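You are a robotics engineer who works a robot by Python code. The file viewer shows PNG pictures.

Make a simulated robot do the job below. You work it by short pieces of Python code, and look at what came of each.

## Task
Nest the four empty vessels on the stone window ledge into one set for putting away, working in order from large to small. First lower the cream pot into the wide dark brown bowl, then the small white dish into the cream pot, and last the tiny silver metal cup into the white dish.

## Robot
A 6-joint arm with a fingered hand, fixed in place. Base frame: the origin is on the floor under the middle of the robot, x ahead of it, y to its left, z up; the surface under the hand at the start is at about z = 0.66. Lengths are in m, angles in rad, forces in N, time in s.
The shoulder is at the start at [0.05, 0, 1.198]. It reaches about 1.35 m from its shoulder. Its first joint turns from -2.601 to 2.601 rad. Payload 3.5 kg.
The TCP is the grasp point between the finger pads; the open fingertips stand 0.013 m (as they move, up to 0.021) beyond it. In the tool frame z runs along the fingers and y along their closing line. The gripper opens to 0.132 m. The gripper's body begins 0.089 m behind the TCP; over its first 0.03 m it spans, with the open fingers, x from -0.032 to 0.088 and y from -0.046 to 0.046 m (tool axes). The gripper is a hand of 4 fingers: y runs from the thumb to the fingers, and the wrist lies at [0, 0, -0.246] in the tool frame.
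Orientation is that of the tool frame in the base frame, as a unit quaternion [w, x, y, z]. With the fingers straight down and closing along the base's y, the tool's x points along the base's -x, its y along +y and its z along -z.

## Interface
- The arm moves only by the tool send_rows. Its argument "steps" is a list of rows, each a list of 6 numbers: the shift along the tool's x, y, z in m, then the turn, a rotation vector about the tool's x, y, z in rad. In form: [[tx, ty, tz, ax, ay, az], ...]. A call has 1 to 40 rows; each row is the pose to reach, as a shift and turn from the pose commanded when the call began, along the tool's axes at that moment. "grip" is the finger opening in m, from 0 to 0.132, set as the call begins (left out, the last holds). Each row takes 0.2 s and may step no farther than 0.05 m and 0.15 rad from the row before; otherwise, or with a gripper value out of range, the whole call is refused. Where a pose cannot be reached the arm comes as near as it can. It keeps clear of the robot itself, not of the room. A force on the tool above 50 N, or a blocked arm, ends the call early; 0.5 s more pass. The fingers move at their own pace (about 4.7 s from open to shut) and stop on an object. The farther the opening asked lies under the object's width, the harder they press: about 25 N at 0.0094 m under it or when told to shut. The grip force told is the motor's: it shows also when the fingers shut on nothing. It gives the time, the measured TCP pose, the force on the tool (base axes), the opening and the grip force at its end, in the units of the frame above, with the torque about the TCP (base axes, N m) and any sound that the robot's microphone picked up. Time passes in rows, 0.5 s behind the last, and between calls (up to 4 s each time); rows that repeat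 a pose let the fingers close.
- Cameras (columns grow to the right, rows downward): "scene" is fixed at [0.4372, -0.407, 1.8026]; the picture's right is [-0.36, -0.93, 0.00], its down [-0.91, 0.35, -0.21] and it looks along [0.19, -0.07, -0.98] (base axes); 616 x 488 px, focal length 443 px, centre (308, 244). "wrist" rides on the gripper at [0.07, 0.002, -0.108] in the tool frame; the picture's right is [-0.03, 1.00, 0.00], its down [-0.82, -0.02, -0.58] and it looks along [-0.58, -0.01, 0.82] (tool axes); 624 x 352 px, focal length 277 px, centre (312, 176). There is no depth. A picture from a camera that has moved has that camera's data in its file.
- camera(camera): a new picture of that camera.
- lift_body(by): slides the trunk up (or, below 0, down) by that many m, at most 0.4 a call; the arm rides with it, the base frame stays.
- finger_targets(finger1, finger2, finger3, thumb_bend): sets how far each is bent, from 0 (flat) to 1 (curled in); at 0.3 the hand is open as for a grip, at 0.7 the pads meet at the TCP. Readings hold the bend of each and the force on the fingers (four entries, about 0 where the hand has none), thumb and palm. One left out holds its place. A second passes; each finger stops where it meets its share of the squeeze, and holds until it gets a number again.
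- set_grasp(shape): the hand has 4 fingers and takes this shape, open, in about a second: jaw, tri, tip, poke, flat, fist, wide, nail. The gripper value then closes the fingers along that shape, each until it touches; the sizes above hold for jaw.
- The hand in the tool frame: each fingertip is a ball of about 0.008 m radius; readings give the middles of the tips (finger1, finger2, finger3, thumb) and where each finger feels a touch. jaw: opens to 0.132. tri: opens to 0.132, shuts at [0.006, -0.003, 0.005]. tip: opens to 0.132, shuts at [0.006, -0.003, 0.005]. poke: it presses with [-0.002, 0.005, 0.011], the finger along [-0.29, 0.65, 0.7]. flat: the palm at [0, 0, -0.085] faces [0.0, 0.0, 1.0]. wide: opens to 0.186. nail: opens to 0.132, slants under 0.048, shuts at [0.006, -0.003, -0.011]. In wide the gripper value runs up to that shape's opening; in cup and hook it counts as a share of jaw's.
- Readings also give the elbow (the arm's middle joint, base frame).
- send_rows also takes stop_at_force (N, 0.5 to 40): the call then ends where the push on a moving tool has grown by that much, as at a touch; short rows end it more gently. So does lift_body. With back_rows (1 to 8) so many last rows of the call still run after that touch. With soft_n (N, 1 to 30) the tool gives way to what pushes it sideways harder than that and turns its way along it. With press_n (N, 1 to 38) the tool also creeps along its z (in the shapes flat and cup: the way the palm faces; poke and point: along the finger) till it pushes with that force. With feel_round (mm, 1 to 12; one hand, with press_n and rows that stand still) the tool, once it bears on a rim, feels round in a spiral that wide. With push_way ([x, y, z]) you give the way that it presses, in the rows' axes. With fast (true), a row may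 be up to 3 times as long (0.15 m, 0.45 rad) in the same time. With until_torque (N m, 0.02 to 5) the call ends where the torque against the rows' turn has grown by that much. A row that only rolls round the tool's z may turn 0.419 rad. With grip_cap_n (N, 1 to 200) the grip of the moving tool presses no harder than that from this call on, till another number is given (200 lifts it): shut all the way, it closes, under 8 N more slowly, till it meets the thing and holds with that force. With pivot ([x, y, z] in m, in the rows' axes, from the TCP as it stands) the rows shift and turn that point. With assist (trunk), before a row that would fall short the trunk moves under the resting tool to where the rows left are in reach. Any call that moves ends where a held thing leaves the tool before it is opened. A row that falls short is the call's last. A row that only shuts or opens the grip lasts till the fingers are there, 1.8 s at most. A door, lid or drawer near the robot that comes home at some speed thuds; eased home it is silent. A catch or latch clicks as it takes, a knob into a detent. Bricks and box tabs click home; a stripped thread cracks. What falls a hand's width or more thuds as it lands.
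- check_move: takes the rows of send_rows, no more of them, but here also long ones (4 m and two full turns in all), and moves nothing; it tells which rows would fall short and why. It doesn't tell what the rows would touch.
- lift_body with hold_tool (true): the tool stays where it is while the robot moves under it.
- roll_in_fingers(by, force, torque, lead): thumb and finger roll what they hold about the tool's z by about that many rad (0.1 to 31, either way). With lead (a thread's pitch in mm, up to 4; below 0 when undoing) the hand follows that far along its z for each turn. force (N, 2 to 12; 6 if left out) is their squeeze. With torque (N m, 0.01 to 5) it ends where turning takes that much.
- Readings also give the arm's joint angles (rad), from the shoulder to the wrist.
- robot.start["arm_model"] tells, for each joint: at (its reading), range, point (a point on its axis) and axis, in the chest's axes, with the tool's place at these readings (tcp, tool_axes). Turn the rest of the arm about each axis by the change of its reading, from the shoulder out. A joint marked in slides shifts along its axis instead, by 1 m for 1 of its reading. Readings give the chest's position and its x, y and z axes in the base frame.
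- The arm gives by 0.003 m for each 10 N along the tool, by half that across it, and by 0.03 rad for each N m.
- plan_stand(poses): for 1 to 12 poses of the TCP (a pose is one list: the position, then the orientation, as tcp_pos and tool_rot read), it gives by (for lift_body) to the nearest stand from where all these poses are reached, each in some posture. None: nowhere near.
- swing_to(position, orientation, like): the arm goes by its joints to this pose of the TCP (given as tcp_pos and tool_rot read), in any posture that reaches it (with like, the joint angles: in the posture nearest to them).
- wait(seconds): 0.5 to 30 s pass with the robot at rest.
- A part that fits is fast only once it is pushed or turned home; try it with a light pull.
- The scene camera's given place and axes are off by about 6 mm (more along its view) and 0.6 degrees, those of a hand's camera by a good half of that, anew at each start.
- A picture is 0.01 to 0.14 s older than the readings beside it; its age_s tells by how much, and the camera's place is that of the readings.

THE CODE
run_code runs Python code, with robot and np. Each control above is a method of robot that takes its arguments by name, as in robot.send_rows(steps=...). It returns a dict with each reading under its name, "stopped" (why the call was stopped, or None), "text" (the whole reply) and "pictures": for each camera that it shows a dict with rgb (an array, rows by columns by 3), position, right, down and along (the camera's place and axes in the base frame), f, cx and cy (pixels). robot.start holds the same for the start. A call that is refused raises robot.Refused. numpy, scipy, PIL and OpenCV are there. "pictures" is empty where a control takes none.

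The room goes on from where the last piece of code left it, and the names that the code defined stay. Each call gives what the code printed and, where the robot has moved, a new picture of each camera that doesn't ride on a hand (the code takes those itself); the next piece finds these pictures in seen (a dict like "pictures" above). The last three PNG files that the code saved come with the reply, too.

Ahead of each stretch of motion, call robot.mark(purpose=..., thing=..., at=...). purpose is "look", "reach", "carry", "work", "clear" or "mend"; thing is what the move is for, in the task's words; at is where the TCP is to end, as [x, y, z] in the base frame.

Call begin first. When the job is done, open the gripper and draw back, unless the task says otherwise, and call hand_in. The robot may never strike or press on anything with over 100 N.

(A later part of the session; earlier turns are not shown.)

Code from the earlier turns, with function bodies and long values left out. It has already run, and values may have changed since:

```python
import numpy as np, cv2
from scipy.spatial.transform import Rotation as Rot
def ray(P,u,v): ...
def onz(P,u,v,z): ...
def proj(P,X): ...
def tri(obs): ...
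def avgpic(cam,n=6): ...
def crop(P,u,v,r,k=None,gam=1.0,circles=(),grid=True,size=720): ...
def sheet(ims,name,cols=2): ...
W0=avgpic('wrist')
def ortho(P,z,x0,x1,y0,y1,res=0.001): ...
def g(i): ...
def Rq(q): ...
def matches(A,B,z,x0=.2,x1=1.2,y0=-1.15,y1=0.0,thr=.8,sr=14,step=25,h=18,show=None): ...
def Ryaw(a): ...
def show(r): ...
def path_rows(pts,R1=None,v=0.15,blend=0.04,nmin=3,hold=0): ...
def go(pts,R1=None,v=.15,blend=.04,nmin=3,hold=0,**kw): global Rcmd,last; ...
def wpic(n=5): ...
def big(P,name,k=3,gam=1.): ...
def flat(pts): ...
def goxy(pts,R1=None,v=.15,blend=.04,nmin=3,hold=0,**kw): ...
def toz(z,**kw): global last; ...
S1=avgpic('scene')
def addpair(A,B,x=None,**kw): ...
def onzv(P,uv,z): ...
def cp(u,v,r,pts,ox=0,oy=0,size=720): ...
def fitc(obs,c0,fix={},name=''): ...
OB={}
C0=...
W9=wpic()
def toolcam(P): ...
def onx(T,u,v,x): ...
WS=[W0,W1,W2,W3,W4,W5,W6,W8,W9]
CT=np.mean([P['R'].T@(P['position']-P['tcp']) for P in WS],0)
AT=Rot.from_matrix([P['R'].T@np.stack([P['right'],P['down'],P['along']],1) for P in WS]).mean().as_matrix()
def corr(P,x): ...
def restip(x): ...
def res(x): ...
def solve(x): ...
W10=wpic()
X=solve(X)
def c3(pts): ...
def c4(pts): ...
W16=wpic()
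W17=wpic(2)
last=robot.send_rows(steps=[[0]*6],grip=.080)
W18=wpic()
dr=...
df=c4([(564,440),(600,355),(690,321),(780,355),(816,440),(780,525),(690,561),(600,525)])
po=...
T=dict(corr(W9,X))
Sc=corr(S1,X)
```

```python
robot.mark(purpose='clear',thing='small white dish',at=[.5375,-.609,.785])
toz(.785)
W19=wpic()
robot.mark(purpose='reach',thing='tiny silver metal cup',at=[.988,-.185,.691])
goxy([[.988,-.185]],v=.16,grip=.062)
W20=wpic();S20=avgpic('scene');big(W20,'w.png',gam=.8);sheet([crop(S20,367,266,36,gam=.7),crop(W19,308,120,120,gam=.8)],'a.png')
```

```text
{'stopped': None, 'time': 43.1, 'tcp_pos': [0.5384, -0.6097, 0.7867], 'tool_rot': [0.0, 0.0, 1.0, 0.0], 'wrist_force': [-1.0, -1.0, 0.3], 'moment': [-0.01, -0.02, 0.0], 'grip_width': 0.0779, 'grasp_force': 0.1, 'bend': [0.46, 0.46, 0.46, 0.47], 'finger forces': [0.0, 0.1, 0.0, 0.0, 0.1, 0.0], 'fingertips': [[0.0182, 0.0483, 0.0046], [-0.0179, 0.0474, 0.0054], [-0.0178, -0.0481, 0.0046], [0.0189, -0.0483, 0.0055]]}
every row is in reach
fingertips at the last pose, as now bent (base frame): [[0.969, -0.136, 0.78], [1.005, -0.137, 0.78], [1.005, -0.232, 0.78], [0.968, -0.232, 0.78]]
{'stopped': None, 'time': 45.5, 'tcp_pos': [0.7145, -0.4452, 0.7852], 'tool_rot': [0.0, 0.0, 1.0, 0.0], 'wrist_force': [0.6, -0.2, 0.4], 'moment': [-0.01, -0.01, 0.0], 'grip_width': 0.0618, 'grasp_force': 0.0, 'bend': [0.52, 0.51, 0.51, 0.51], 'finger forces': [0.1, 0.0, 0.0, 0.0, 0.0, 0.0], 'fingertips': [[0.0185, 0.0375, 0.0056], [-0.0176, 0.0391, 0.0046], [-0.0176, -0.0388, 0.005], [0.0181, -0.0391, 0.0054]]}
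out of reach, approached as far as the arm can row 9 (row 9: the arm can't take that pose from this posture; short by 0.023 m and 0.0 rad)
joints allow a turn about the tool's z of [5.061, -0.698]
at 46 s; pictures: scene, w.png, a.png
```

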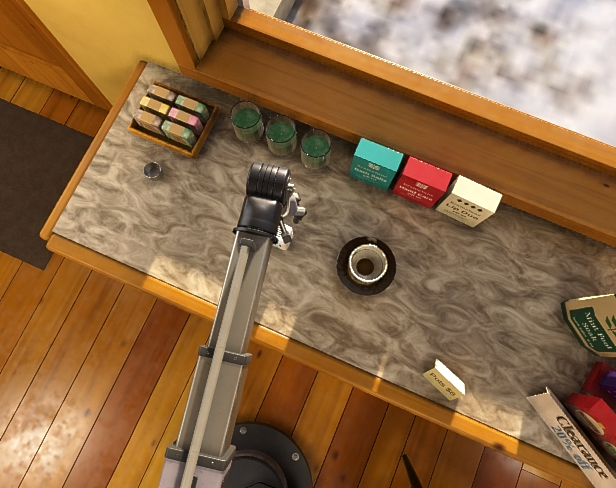

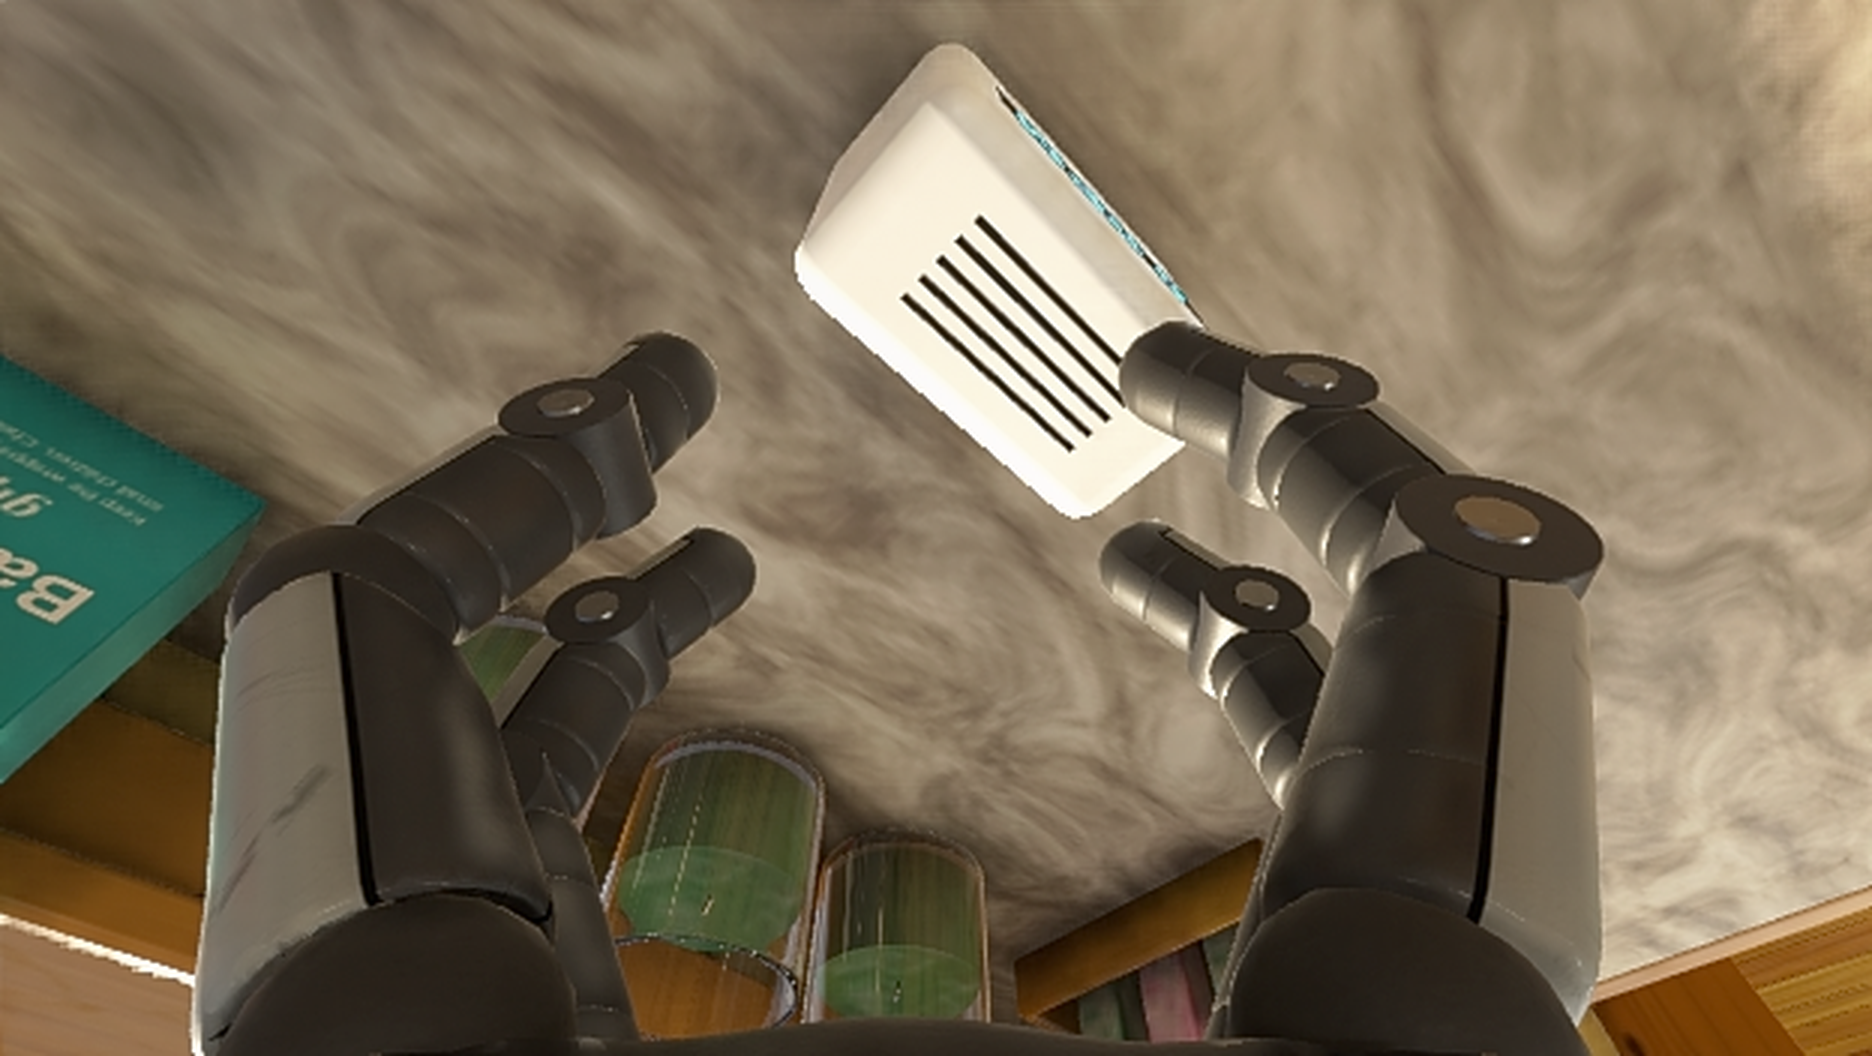

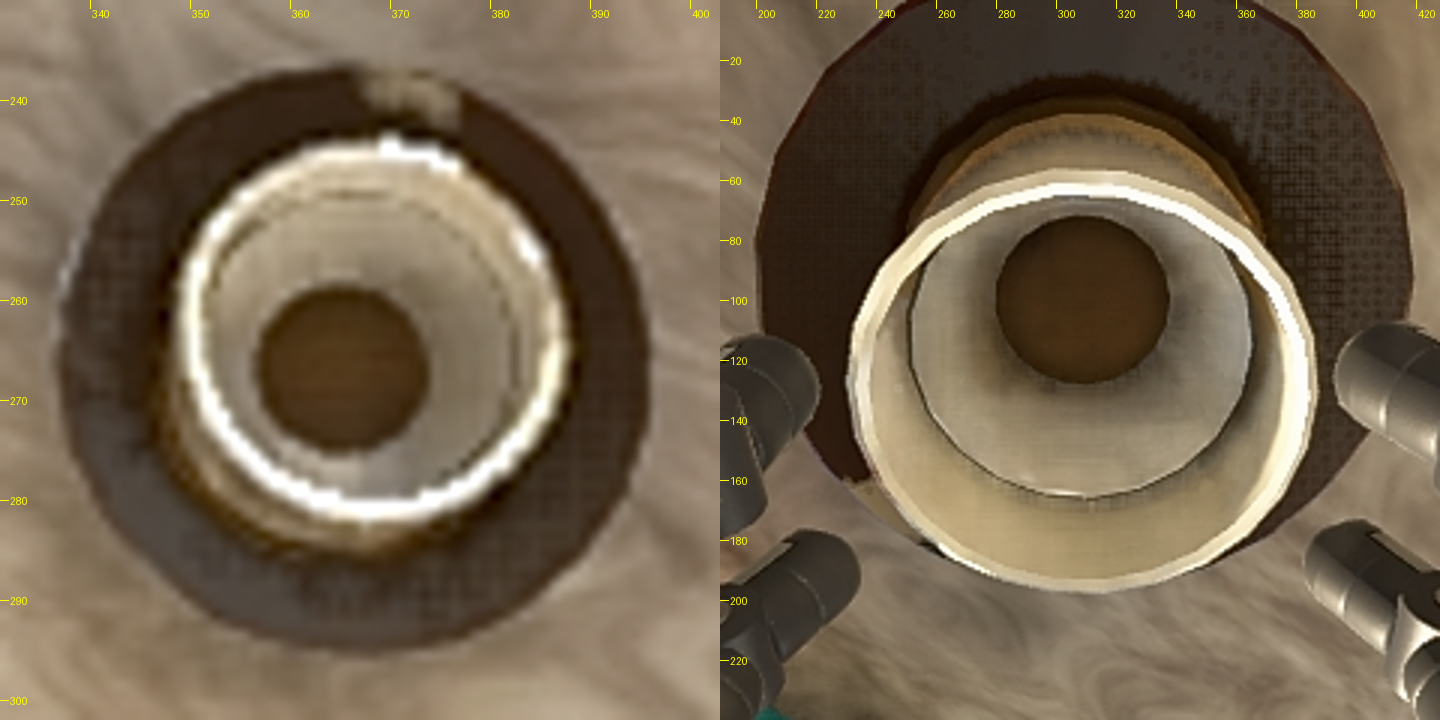

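```python
print(last['joint angles'])
robot.mark(purpose='reach',thing='tiny silver metal cup',at=[.988,-.185,.691])
goxy([[.988,-.185]],v=.12)
W20=wpic();S20=avgpic('scene');big(W20,'w.png',gam=.8);print(last['joint angles'])
```

```text
[0.59, 0.0, 0.136, 0.183, 0.0, -1.571, -2.161]
would fall short: row 4, 7, 8, 9, 10, 11, 12, 13, 14, 15, 16 (row 4: the arm can't take that pose from this posture; short by 0.013 m and 0.0 rad; no clear posture reaches the last pose from here; with assist the robot looks for a place from which the rows are in reach)
fingertips at the last pose, as now bent (base frame): [[0.968, -0.146, 0.784], [1.004, -0.145, 0.784], [1.004, -0.223, 0.784], [0.968, -0.223, 0.784]]
Traceback (most recent call last):
  File "code32", line 4, in <module>
    goxy([[.988,-.185]],v=.12)
    ~~~~^^^^^^^^^^^^^^^^^^^^^^
  File "code7", line 6, in goxy
    assert t.startswith('every row')
           ~~~~~~~~~~~~^^^^^^^^^^^^^
AssertionError
at 46 s; pictures: scene
```

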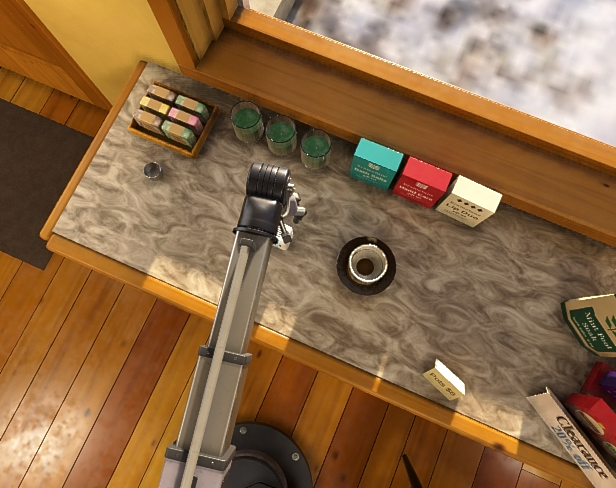

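```python
import re,json
def tipsat(st):
    t=robot.check_move(steps=[st])['text']
    return np.array(json.loads(re.search(r'\(base frame\): (\[\[.*?\]\])',t).group(1))).mean(0)
def cmdpose():
    A=[];c=[]
    for j in range(3):
        e=[0.]*6;e[j]=2.;a=tipsat(e);e[j]=-2.;b=tipsat(e);A.append((a-b)/4);c.append((a+b)/2)
    U,_,V=np.linalg.svd(np.array(A).T);R=U@V
    return np.mean(c,0)-R@np.mean(last['fingertips'],0),R
p,R=cmdpose();print(p.round(4));print(R.round(4));print(last['trunk travel left (down, up)'],1.059-last['trunk travel left (down, up)'][1])
```

```text
Traceback (most recent call last):
  File "code33", line 12, in <module>
    p,R=cmdpose();print(p.round(4));print(R.round(4));print(last['trunk travel left (down, up)'],1.059-last['trunk travel left (down, up)'][1])
        ~~~~~~~^^
  File "code33", line 9, in cmdpose
    e=[0.]*6;e[j]=2.;a=tipsat(e);e[j]=-2.;b=tipsat(e);A.append((a-b)/4);c.append((a+b)/2)
                       ~~~~~~^^^
  File "code33", line 4, in tipsat
    t=robot.check_move(steps=[st])['text']
      ~~~~~~~~~~~~~~~~^^^^^^^^^^^^
Refused: 2.0 is not a number from -1.5 to 1.5
at 46 s; pictures: none, as the robot has not moved
```

```python
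def cmdpose():
    A=[];c=[]
    for j in range(3):
        e=[0.]*6;e[j]=1.5;a=tipsat(e);e[j]=-1.5;b=tipsat(e);A.append((a-b)/3);c.append((a+b)/2)
    U,_,V=np.linalg.svd(np.array(A).T);R=U@V
    return np.mean(c,0)-R@np.mean(last['fingertips'],0),R
p,R=cmdpose();print(p.round(4));print(R.round(4));print(last['trunk travel left (down, up)'],1.059-last['trunk travel left (down, up)'][1])
rows,_=path_rows(flat([[.988,-.185]]),v=.12)
for dz in(-.002,0,.001,.002,.003,.004,.005,.006,.008):
    print(dz,robot.check_move(steps=[r[:2]+[dz]+r[3:] for r in rows])['text'][:70])
```

```text
[ 0.7134 -0.4439  0.7891]
[[-1.  0. -0.]
 [ 0.  1.  0.]
 [ 0.  0. -1.]]
[-0.696, 0.274] 0.7849999999999999
-0.002 would fall short: row 1, 2, 3, 4, 5, 6, 7, 8, 9, 10, 11, 12, 13, 14, 1
0 would fall short: row 4, 7, 8, 9, 10, 11, 12, 13, 14, 15, 16 (row 4: t
0.001 would fall short: row 12, 13, 14, 15, 16 (row 12: the arm can't take t
0.002 would fall short: row 14, 16 (row 14: the arm can't take that pose fro
0.003 every row is in reach
fingertips at the last pose, as now bent (base f
0.004 would fall short: row 1 (row 1: the arm can't take that pose from this
0.005 would fall short: row 1, 2, 3, 5, 6 (row 1: the arm can't take that po
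0.006 would fall short: row 1, 2, 3, 4, 5, 6, 7, 8, 9, 10, 11 (row 1: the ar
0.008 would fall short: row 1, 2, 3, 4, 5, 6, 7, 8, 9, 10, 11, 12, 13, 14, 1
at 46 s; pictures: scene
```

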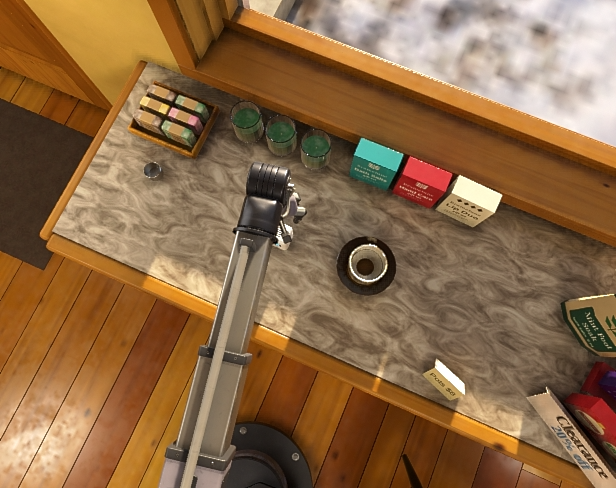

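```python
def adj(rows,a,b):
    L=np.hypot(*rows[-1][:2])+1e-9
    return [r[:2]+[float(a+(b-a)*np.hypot(*r[:2])/L)]+r[3:] for r in rows]
def bestdz(rows):
    ok=[]
    for a in np.arange(-.004,.0061,.001):
        line=''
        for b in np.arange(-.008,.0101,.002):
            o=robot.check_move(steps=adj(rows,a,b))['text'].startswith('every');line+='#' if o else '.'
            if o: ok.append((a,b))
        print(round(a,3),line)
    return np.mean(ok,0)
ab=bestdz(rows);print(ab)
rr=adj(rows,*ab);t=robot.check_move(steps=rr)['text'];print(t);assert t.startswith('every')
robot.mark(purpose='reach',thing='tiny silver metal cup',at=[.988,-.185,.691])
last=robot.send_rows(steps=rr);show(last)
W20=wpic();S20=avgpic('scene');big(W20,'w.png',gam=.8);print(last['joint angles'])
```

```text
-0.004 ..........
-0.003 ..........
-0.002 ..........
-0.001 ..........
0.0 ......##..
0.001 ......##..
0.002 ......##..
0.003 ......##..
0.004 ..........
0.005 ..........
0.006 ..........
[0.0015 0.005 ]
every row is in reach
fingertips at the last pose, as now bent (base frame): [[0.968, -0.146, 0.779], [1.004, -0.145, 0.779], [1.004, -0.223, 0.779], [0.968, -0.223, 0.779]]
{'stopped': None, 'time': 49.3, 'tcp_pos': [0.9848, -0.1843, 0.7849], 'tool_rot': [0.0, 0.0, 1.0, 0.0], 'wrist_force': [0.5, -0.7, -0.2], 'moment': [0.0, -0.02, 0.01], 'grip_width': 0.0618, 'grasp_force': 0.1, 'bend': [0.52, 0.51, 0.51, 0.51], 'finger forces': [0.0, 0.1, 0.0, 0.0, 0.1, 0.0], 'fingertips': [[0.0185, 0.0375, 0.0056], [-0.0176, 0.0391, 0.0046], [-0.0176, -0.0388, 0.005], [0.0181, -0.0391, 0.0054]]}
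joints allow a turn about the tool's z of [0.0, 0.0]
[0.194, 0.0, 0.215, 0.26, 0.0, -1.571, -1.765]
at 49 s; pictures: scene, w.png
```

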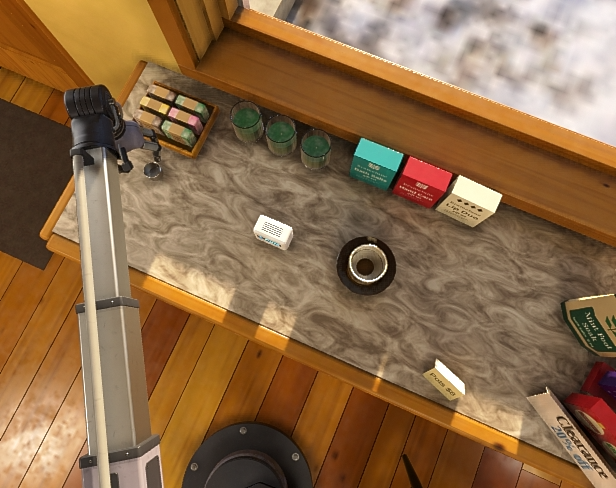

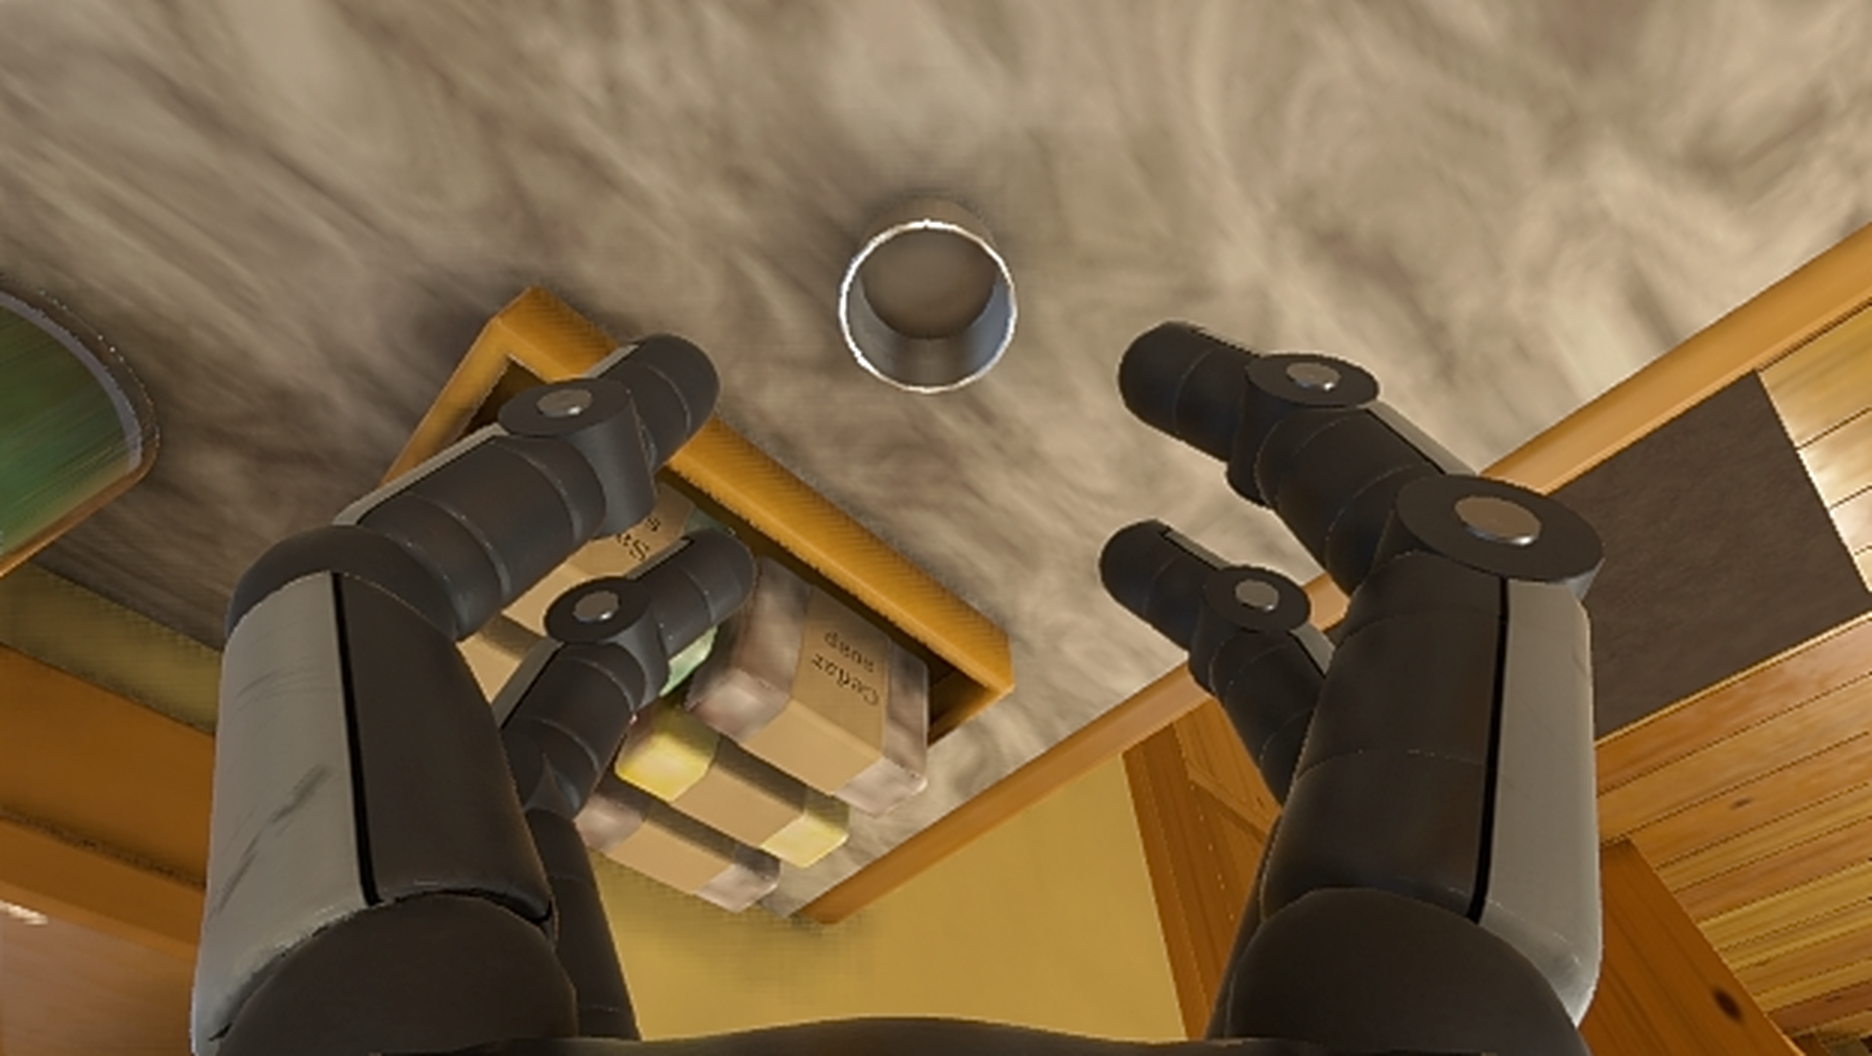

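```python
W20['id']=len(WS);WS.append(W20)
for A,B in((S1,W20),(W0,W20)): addpair(A,B,X,thr=.9,sr=8,step=20,h=15)
X=solve(X);print((X[-6:]*1000).round(1),corr(W20,X)['tcp'])
c20=[(W20,np.array([(839,308),(865,246),(928,221),(992,247),(1018,308),(992,368),(928,392),(865,368)])/3)]
fitc(OB['cup_rim']+c20,C0['cup_rim'],name='cup rim');CR=fitc(c20,C0['cup_rim'],{2:.690});print('rel',CR[:2]-corr(W20,X)['tcp'][:2])
for p in((530,287),(1008,635),(500,320),(1012,690)): print('tray',onz(corr(W20,X),p[0]/3,p[1]/3,.67).round(3))
print(cmdpose()[0])
assert np.linalg.norm(CR[:2]-corr(W20,X)['tcp'][:2])<.012
toz(.716)
W21=wpic();crop(corr(W21,X),312,176,176,k=4,circles=[CR],gam=.8).save('w.png');print(cmdpose()[0],last['trunk travel left (down, up)'])
```

```text
matches 32
matches 1
[-0.0055 -0.0028 -0.0024  0.0008  0.0034  0.0139  0.0045  0.0013 -0.0035 -0.0024  0.0023 -0.0011  0.6607 -0.     -0.0001] median mm 0.21590499616175318
[-1.  -1.4 -0.2  0.3 -0.2 -0.1] [ 0.98486674 -0.18597685  0.78493461]
cup rim [ 0.9904 -0.1859  0.6905  0.023 ] rms mm 0.9
 [ 0.99   -0.186   0.69    0.0229] rms mm 0.15
rel [ 0.00517624 -0.00000025]
tray [ 0.988 -0.296  0.67 ]
tray [ 1.121 -0.161  0.67 ]
tray [ 0.997 -0.308  0.67 ]
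tray [ 1.15  -0.158  0.67 ]
[ 0.98651844 -0.18359087  0.78398316]
{'stopped': None, 'time': 50.6, 'tcp_pos': [0.9865, -0.1828, 0.7154], 'tool_rot': [0.0, 0.0, 1.0, 0.0], 'wrist_force': [0.8, 0.7, 0.0], 'moment': [-0.02, -0.01, 0.01], 'grip_width': 0.0618, 'grasp_force': 0.1, 'bend': [0.52, 0.51, 0.51, 0.51], 'finger forces': [0.0, 0.1, 0.0, 0.0, 0.0, 0.1], 'fingertips': [[0.0185, 0.0375, 0.0056], [-0.0176, 0.0391, 0.0046], [-0.0176, -0.0388, 0.005], [0.0181, -0.0391, 0.0054]]}
[ 0.98635  -0.183925  0.71615 ] [-0.628, 0.342]
at 51 s; pictures: scene, w.png
```

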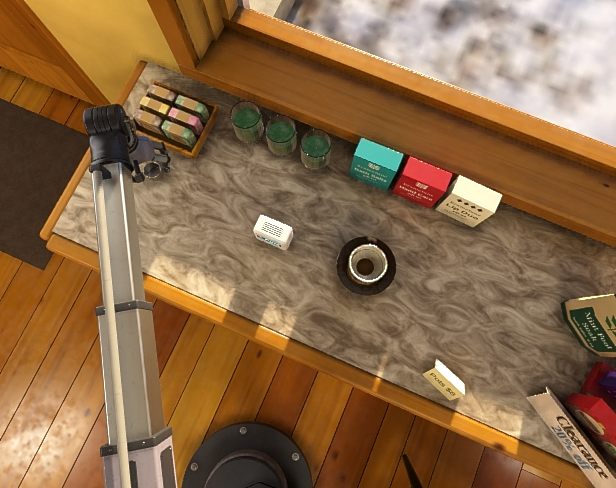

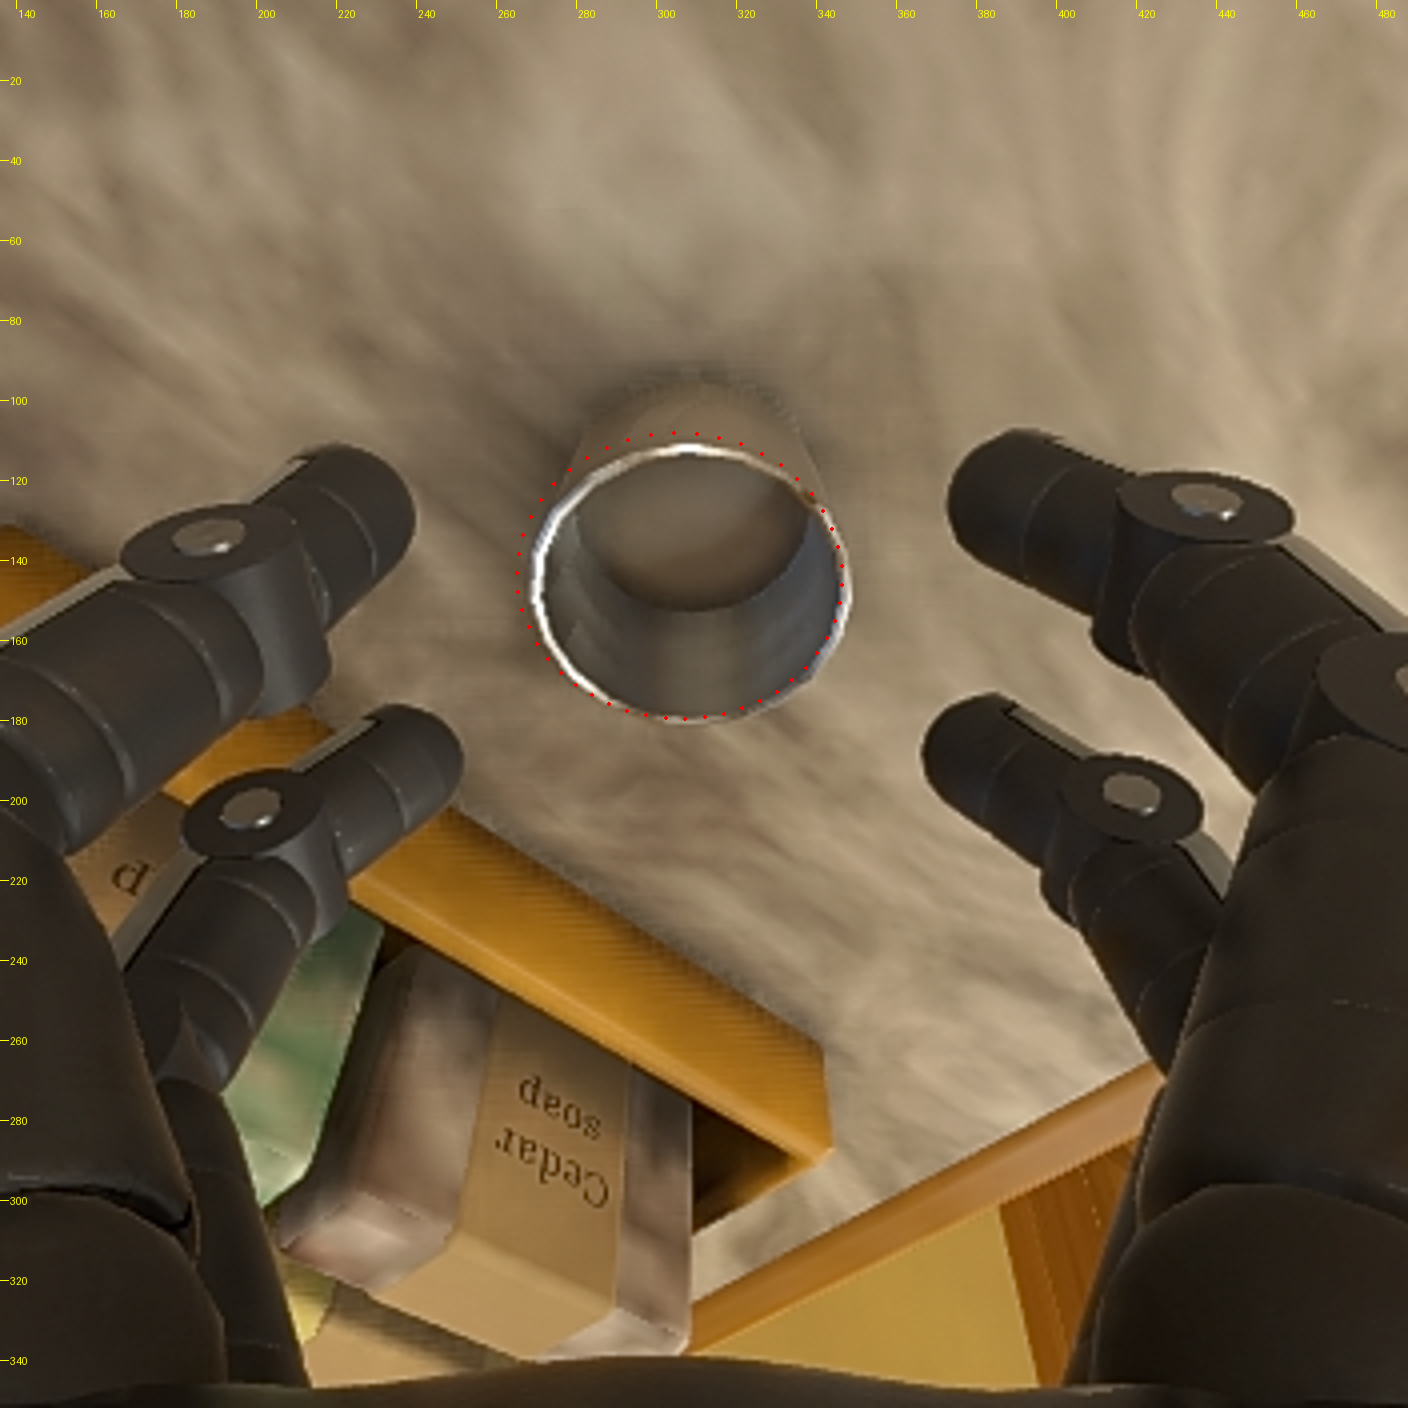

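```python
def ztrue(): return 1.059-last['trunk travel left (down, up)'][1]
def toz(z,**kw):
    global last
    last=robot.lift_body(by=float(z-ztrue()),**kw);show(last);return last
toz(.6905)
W22=wpic(2)
goxy([[last['tcp_pos'][0]+.004,last['tcp_pos'][1]+.0005]],grip=.026,grip_cap_n=8,hold=4)
W23=wpic();crop(W22,312,176,176,k=3,gam=.8).save('a.png');crop(W23,312,176,176,k=4,gam=.8).save('w.png')
```

```text
{'stopped': None, 'time': 51.4, 'tcp_pos': [0.986, -0.1848, 0.6886], 'tool_rot': [0.0, 0.0, 1.0, 0.0], 'wrist_force': [-0.3, -0.6, -0.4], 'moment': [0.02, -0.02, -0.01], 'grip_width': 0.0618, 'grasp_force': 0.0, 'bend': [0.52, 0.51, 0.51, 0.51], 'finger forces': [0.1, 0.0, 0.0, 0.1, 0.0, 0.0], 'fingertips': [[0.0185, 0.0375, 0.0056], [-0.0176, 0.0391, 0.0046], [-0.0176, -0.0388, 0.005], [0.0181, -0.0391, 0.0054]]}
every row is in reach
fingertips at the last pose, as now bent (base frame): [[0.972, -0.145, 0.685], [1.008, -0.144, 0.685], [1.008, -0.222, 0.685], [0.972, -0.222, 0.685]]
{'stopped': None, 'time': 52.9, 'tcp_pos': [0.9893, -0.1826, 0.6898], 'tool_rot': [0.0, 0.0, 1.0, 0.0], 'wrist_force': [-0.3, -0.2, 0.5], 'moment': [0.0, 0.02, 0.02], 'grip_width': 0.0306, 'grasp_force': 8.4, 'bend': [0.62, 0.63, 0.63, 0.61], 'finger forces': [5.5, 5.3, 5.4, 0.0, 4.9, 0.0], 'fingertips': [[0.0183, 0.0211, 0.0046], [-0.0175, 0.0214, 0.0036], [-0.0184, -0.0214, 0.0038], [0.0191, -0.0214, 0.0038]]}
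mean force [-0.28, -0.21, 0.13]
touch [[0.0152, 0.017, 0.0045], [-0.0157, 0.0163, 0.0043], [-0.0152, -0.0163, 0.0036], [0.0144, -0.0154, 0.0047]]
joints allow a turn about the tool's z of [4.712, -1.222]
at 53 s; pictures: scene, a.png, w.png
```

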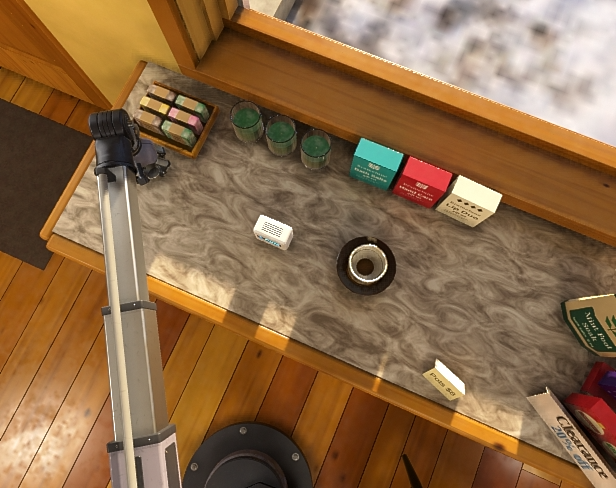

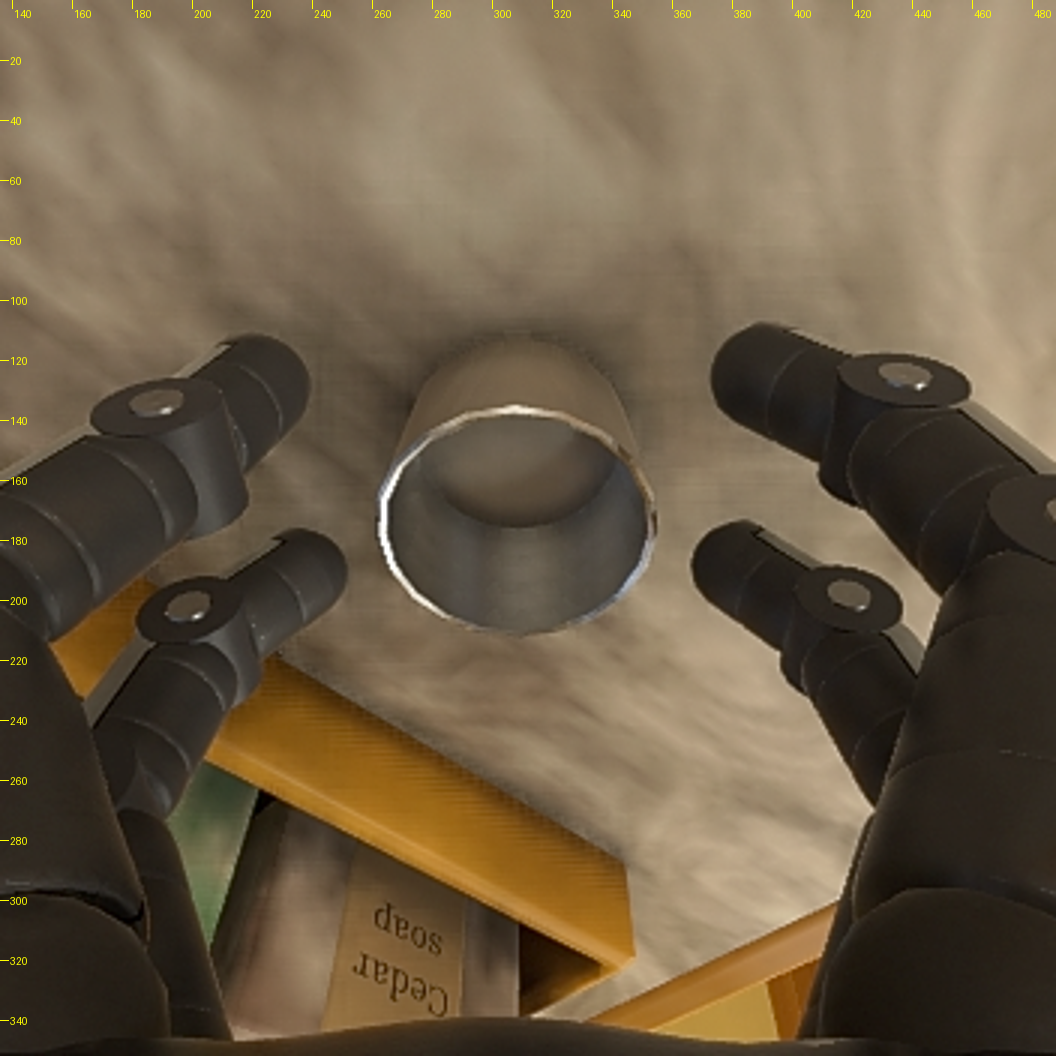

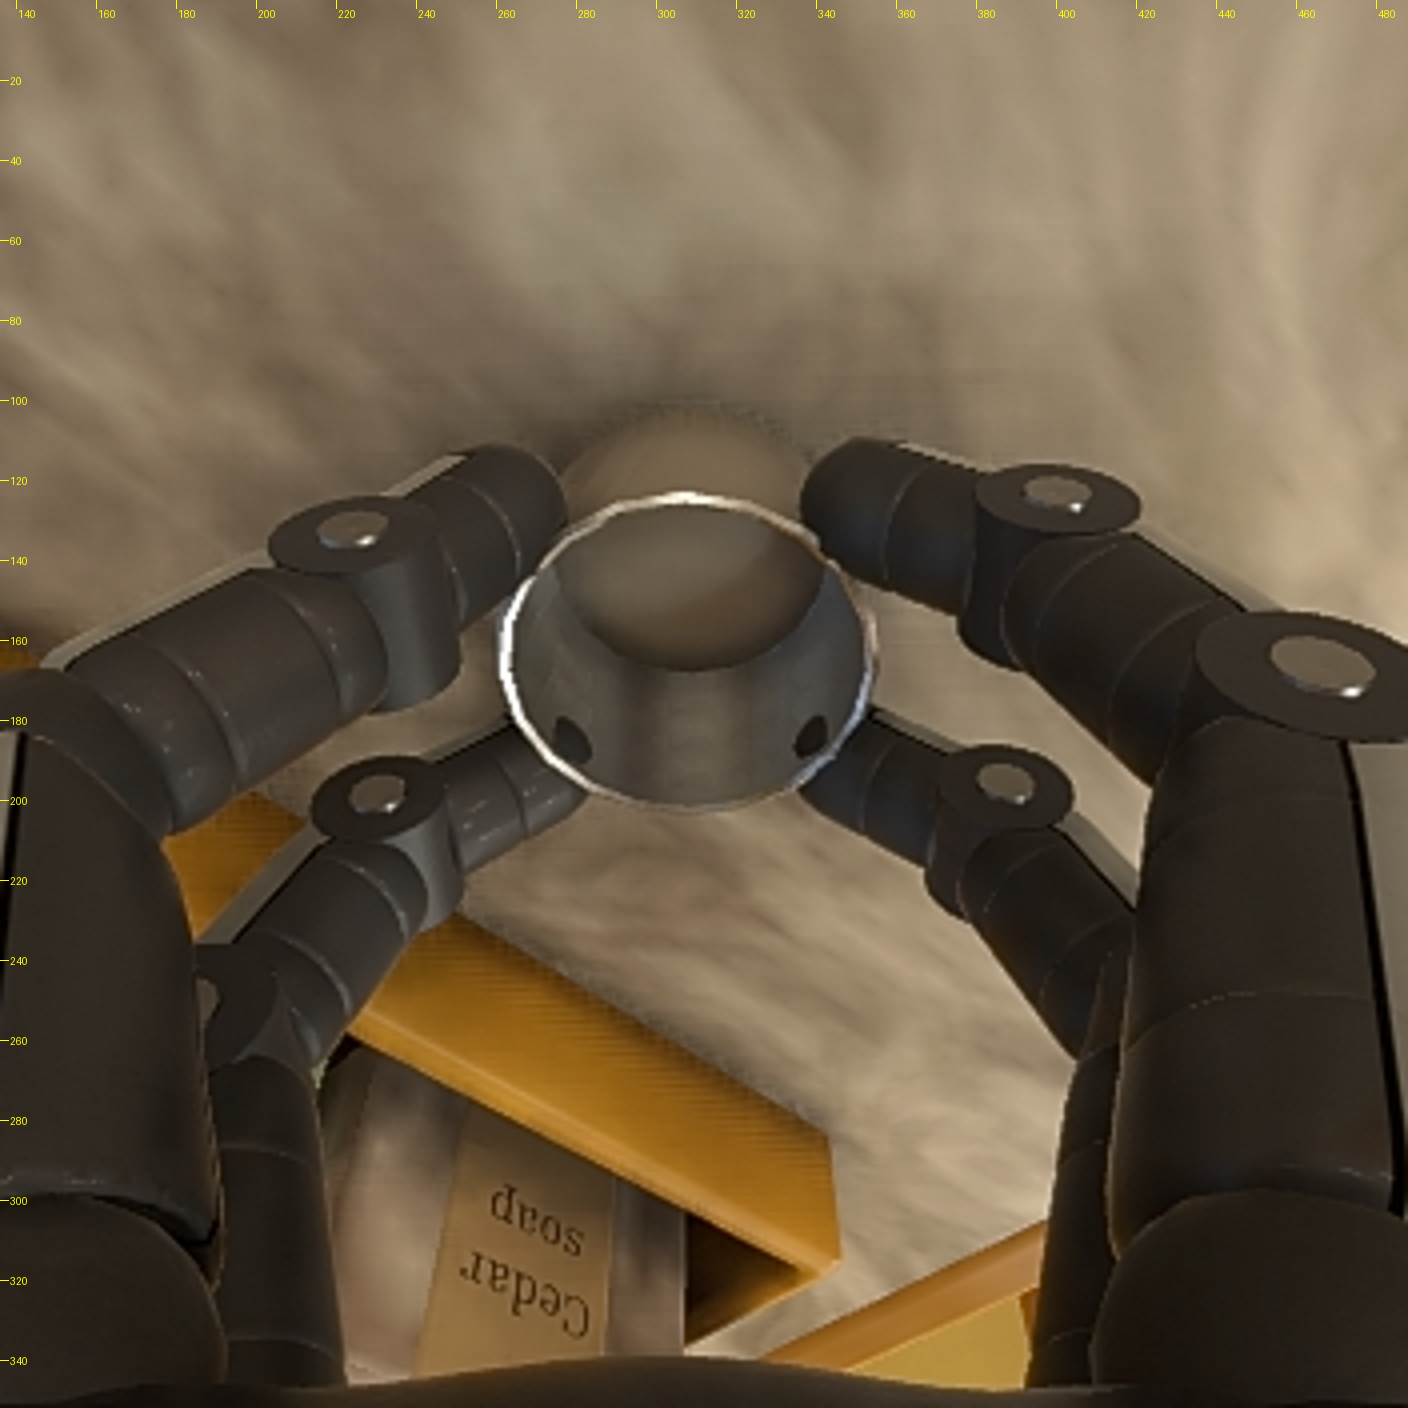

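```python
cpts=c4([(498,660),(512,598),(553,547),(615,508),(688,491),(760,505),(825,545),(868,600),(880,660),(860,730),(800,787),(695,813),(590,792),(525,740)])
CC=fitc([(W23,cpts)],[.99,-.186,.69,.023],{3:.0229});off=CC[:2]-corr(W23,X)['tcp'][:2];print(off,CC[2]-corr(W23,X)['tcp'][2])
tgt=np.array([.5412,-.6094])-off
robot.mark(purpose='carry',thing='tiny silver metal cup',at=[float(tgt[0]),float(tgt[1]),.752])
toz(.80)
assert last['stopped'] is None and last['grasp_force']>4
pc=cmdpose()[0];print(pc)
rows,_=path_rows(flat([tgt+np.array(last['tcp_pos'][:2])-pc[:2]]),v=.14)
ab=bestdz(rows);print(ab)
rr=adj(rows,*ab);t=robot.check_move(steps=rr)['text'];print(t);assert t.startswith('every')
last=robot.send_rows(steps=rr);show(last)
W24=wpic();crop(W24,312,176,176,k=4,gam=.9).save('w.png')
```

```text
[ 0.9897 -0.183   0.6898  0.0229] rms mm 0.24
[0.00069392 0.00020194] 0.0004536857254922033
{'stopped': None, 'time': 54.5, 'tcp_pos': [0.9904, -0.1834, 0.8006], 'tool_rot': [0.0, 0.0, 1.0, 0.0], 'wrist_force': [0.1, 0.3, 0.6], 'moment': [0.0, -0.03, 0.01], 'grip_width': 0.0303, 'grasp_force': 8.4, 'bend': [0.62, 0.63, 0.63, 0.61], 'finger forces': [5.7, 5.3, 5.4, 0.1, 4.9, 0.0], 'fingertips': [[0.0183, 0.0211, 0.0046], [-0.0175, 0.0214, 0.0036], [-0.0184, -0.0214, 0.0038], [0.0191, -0.0214, 0.0038]]}
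touch [[0.0146, 0.0165, 0.004], [-0.0146, 0.0166, 0.0046], [-0.0147, -0.0165, 0.0046], [0.0151, -0.0167, 0.0045]]
[ 0.990793   -0.18292506  0.79978321]
-0.004 ..........
-0.003 ..........
-0.002 .....#....
-0.001 .....#....
0.0 ....##....
0.001 ....##....
0.002 ..........
0.003 ..........
0.004 ..........
0.005 ..........
0.006 ..........
[-0.00016667  0.00133333]
every row is in reach
fingertips at the last pose, as now bent (base frame): [[0.522, -0.589, 0.794], [0.558, -0.589, 0.794], [0.558, -0.631, 0.794], [0.521, -0.631, 0.794]]
{'stopped': None, 'time': 58.2, 'tcp_pos': [0.6255, -0.531, 0.7997], 'tool_rot': [0.001, 0.0, 1.0, 0.001], 'wrist_force': [-0.9, 0.4, -0.3], 'moment': [0.02, -0.01, 0.0], 'grip_width': 0.0303, 'grasp_force': 8.3, 'bend': [0.62, 0.63, 0.63, 0.61], 'finger forces': [5.6, 5.3, 5.4, 0.0, 4.7, 0.0], 'fingertips': [[0.0183, 0.0211, 0.0046], [-0.0175, 0.0214, 0.0036], [-0.0184, -0.0214, 0.0038], [0.0191, -0.0214, 0.0038]]}
touch [[0.0149, 0.016, 0.0043], [-0.0151, 0.0159, 0.0043], [-0.0151, -0.0164, 0.0045], [0.0146, -0.0156, 0.0038]]
out of reach, approached as far as the arm can row 17 (row 17: the arm can't take that pose from this posture; short by 0.011 m and 0.0 rad)
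joints allow a turn about the tool's z of [5.236, -0.698]
at 58 s; pictures: scene, w.png
```

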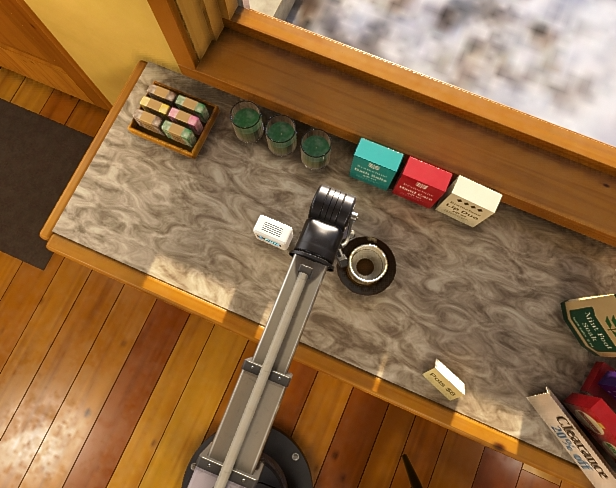

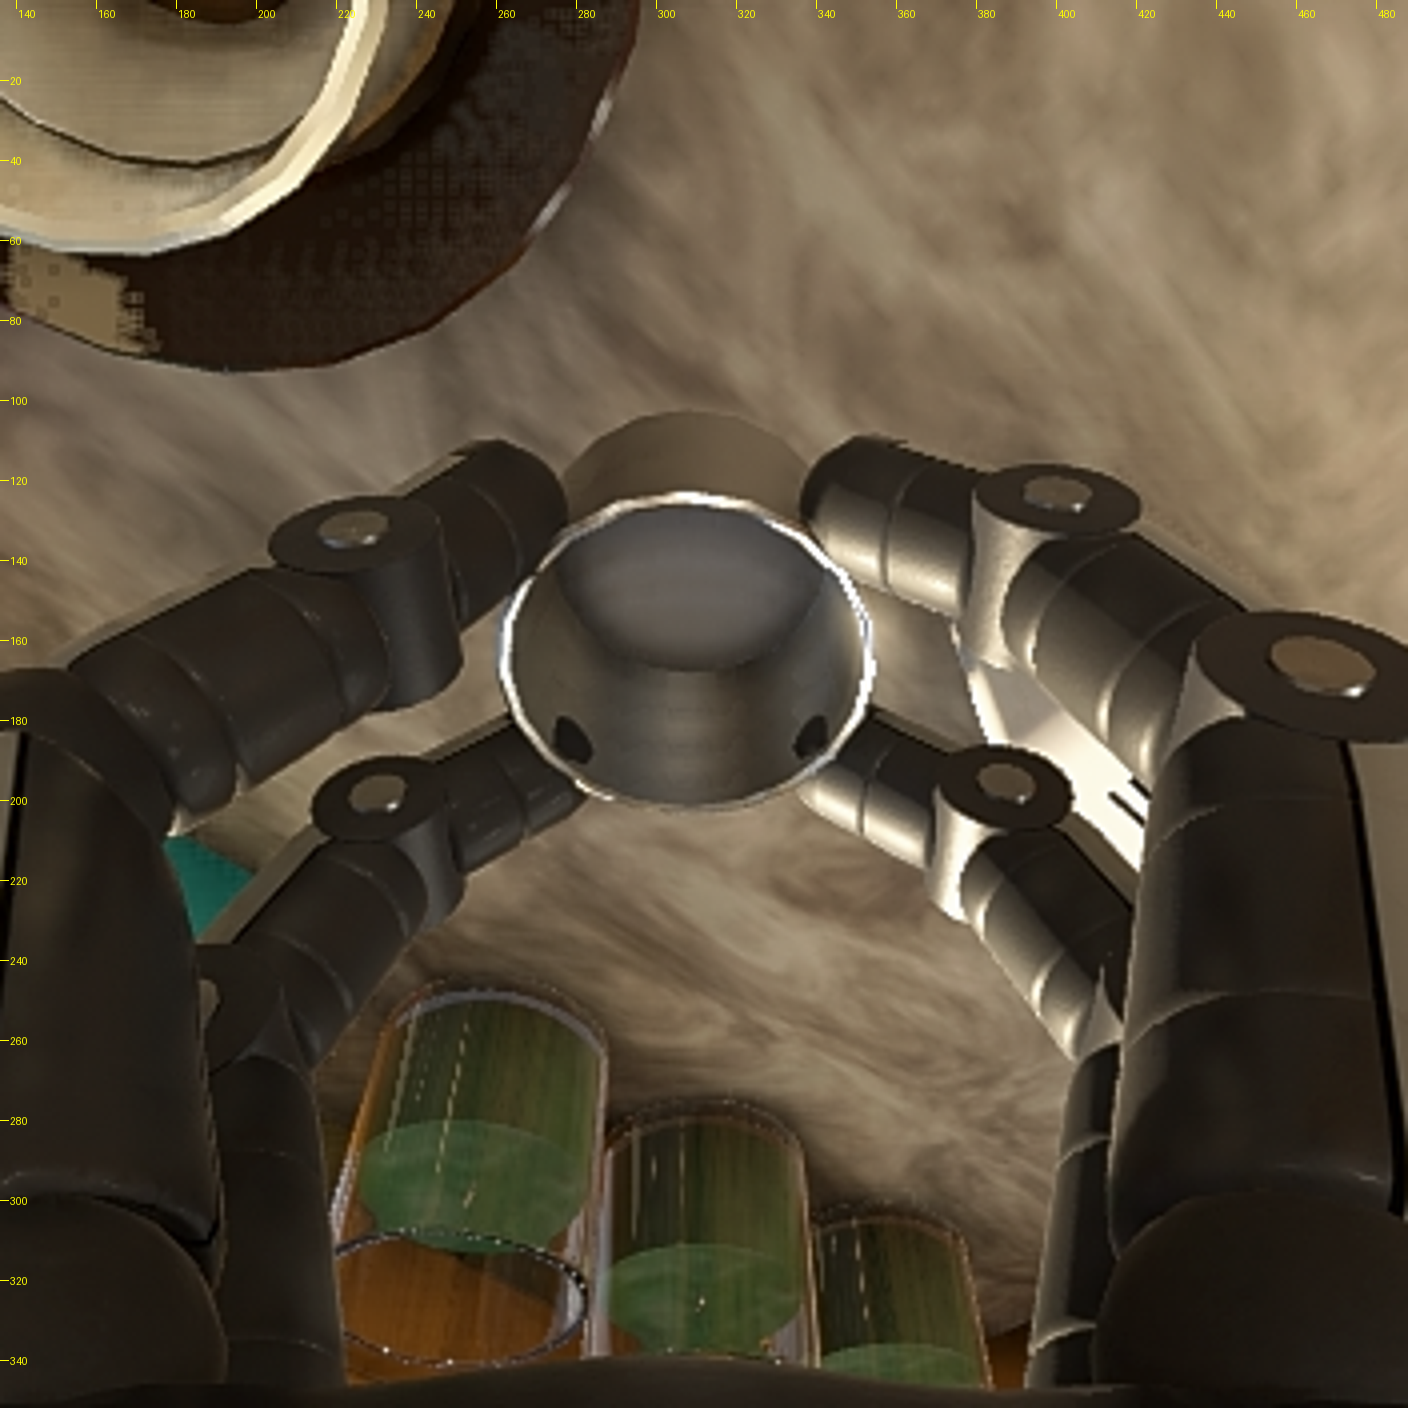

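```python
pc,R=cmdpose();print(pc,ztrue());print(R.round(4))
rows,_=path_rows(flat([tgt+np.array(last['tcp_pos'][:2])-pc[:2]]),v=.09)
ok=[]
for a in np.arange(-.006,.0061,.001):
    line=''
    for b in np.arange(-.008,.0081,.001):
        o=robot.check_move(steps=adj(rows,a,b))['text'].startswith('every');line+='#' if o else '.'
        if o: ok.append((a,b))
    print(round(a,3),line)
print(np.mean(ok,0))
```

```text
[ 0.62412501 -0.5297584   0.80095   ] 0.7999999999999999
[[-1.      0.0002  0.    ]
 [ 0.0002  1.      0.    ]
 [ 0.      0.     -1.    ]]
-0.006 .................
-0.005 .................
-0.004 .................
-0.003 .................
-0.002 .........###.....
-0.001 .......#####.....
0.0 .......#####.....
0.001 .......#####.....
0.002 .......#####.....
0.003 .......#####.....
0.004 .................
0.005 .................
0.006 .................
[0.00067857 0.00110714]
at 58 s; pictures: scene
```

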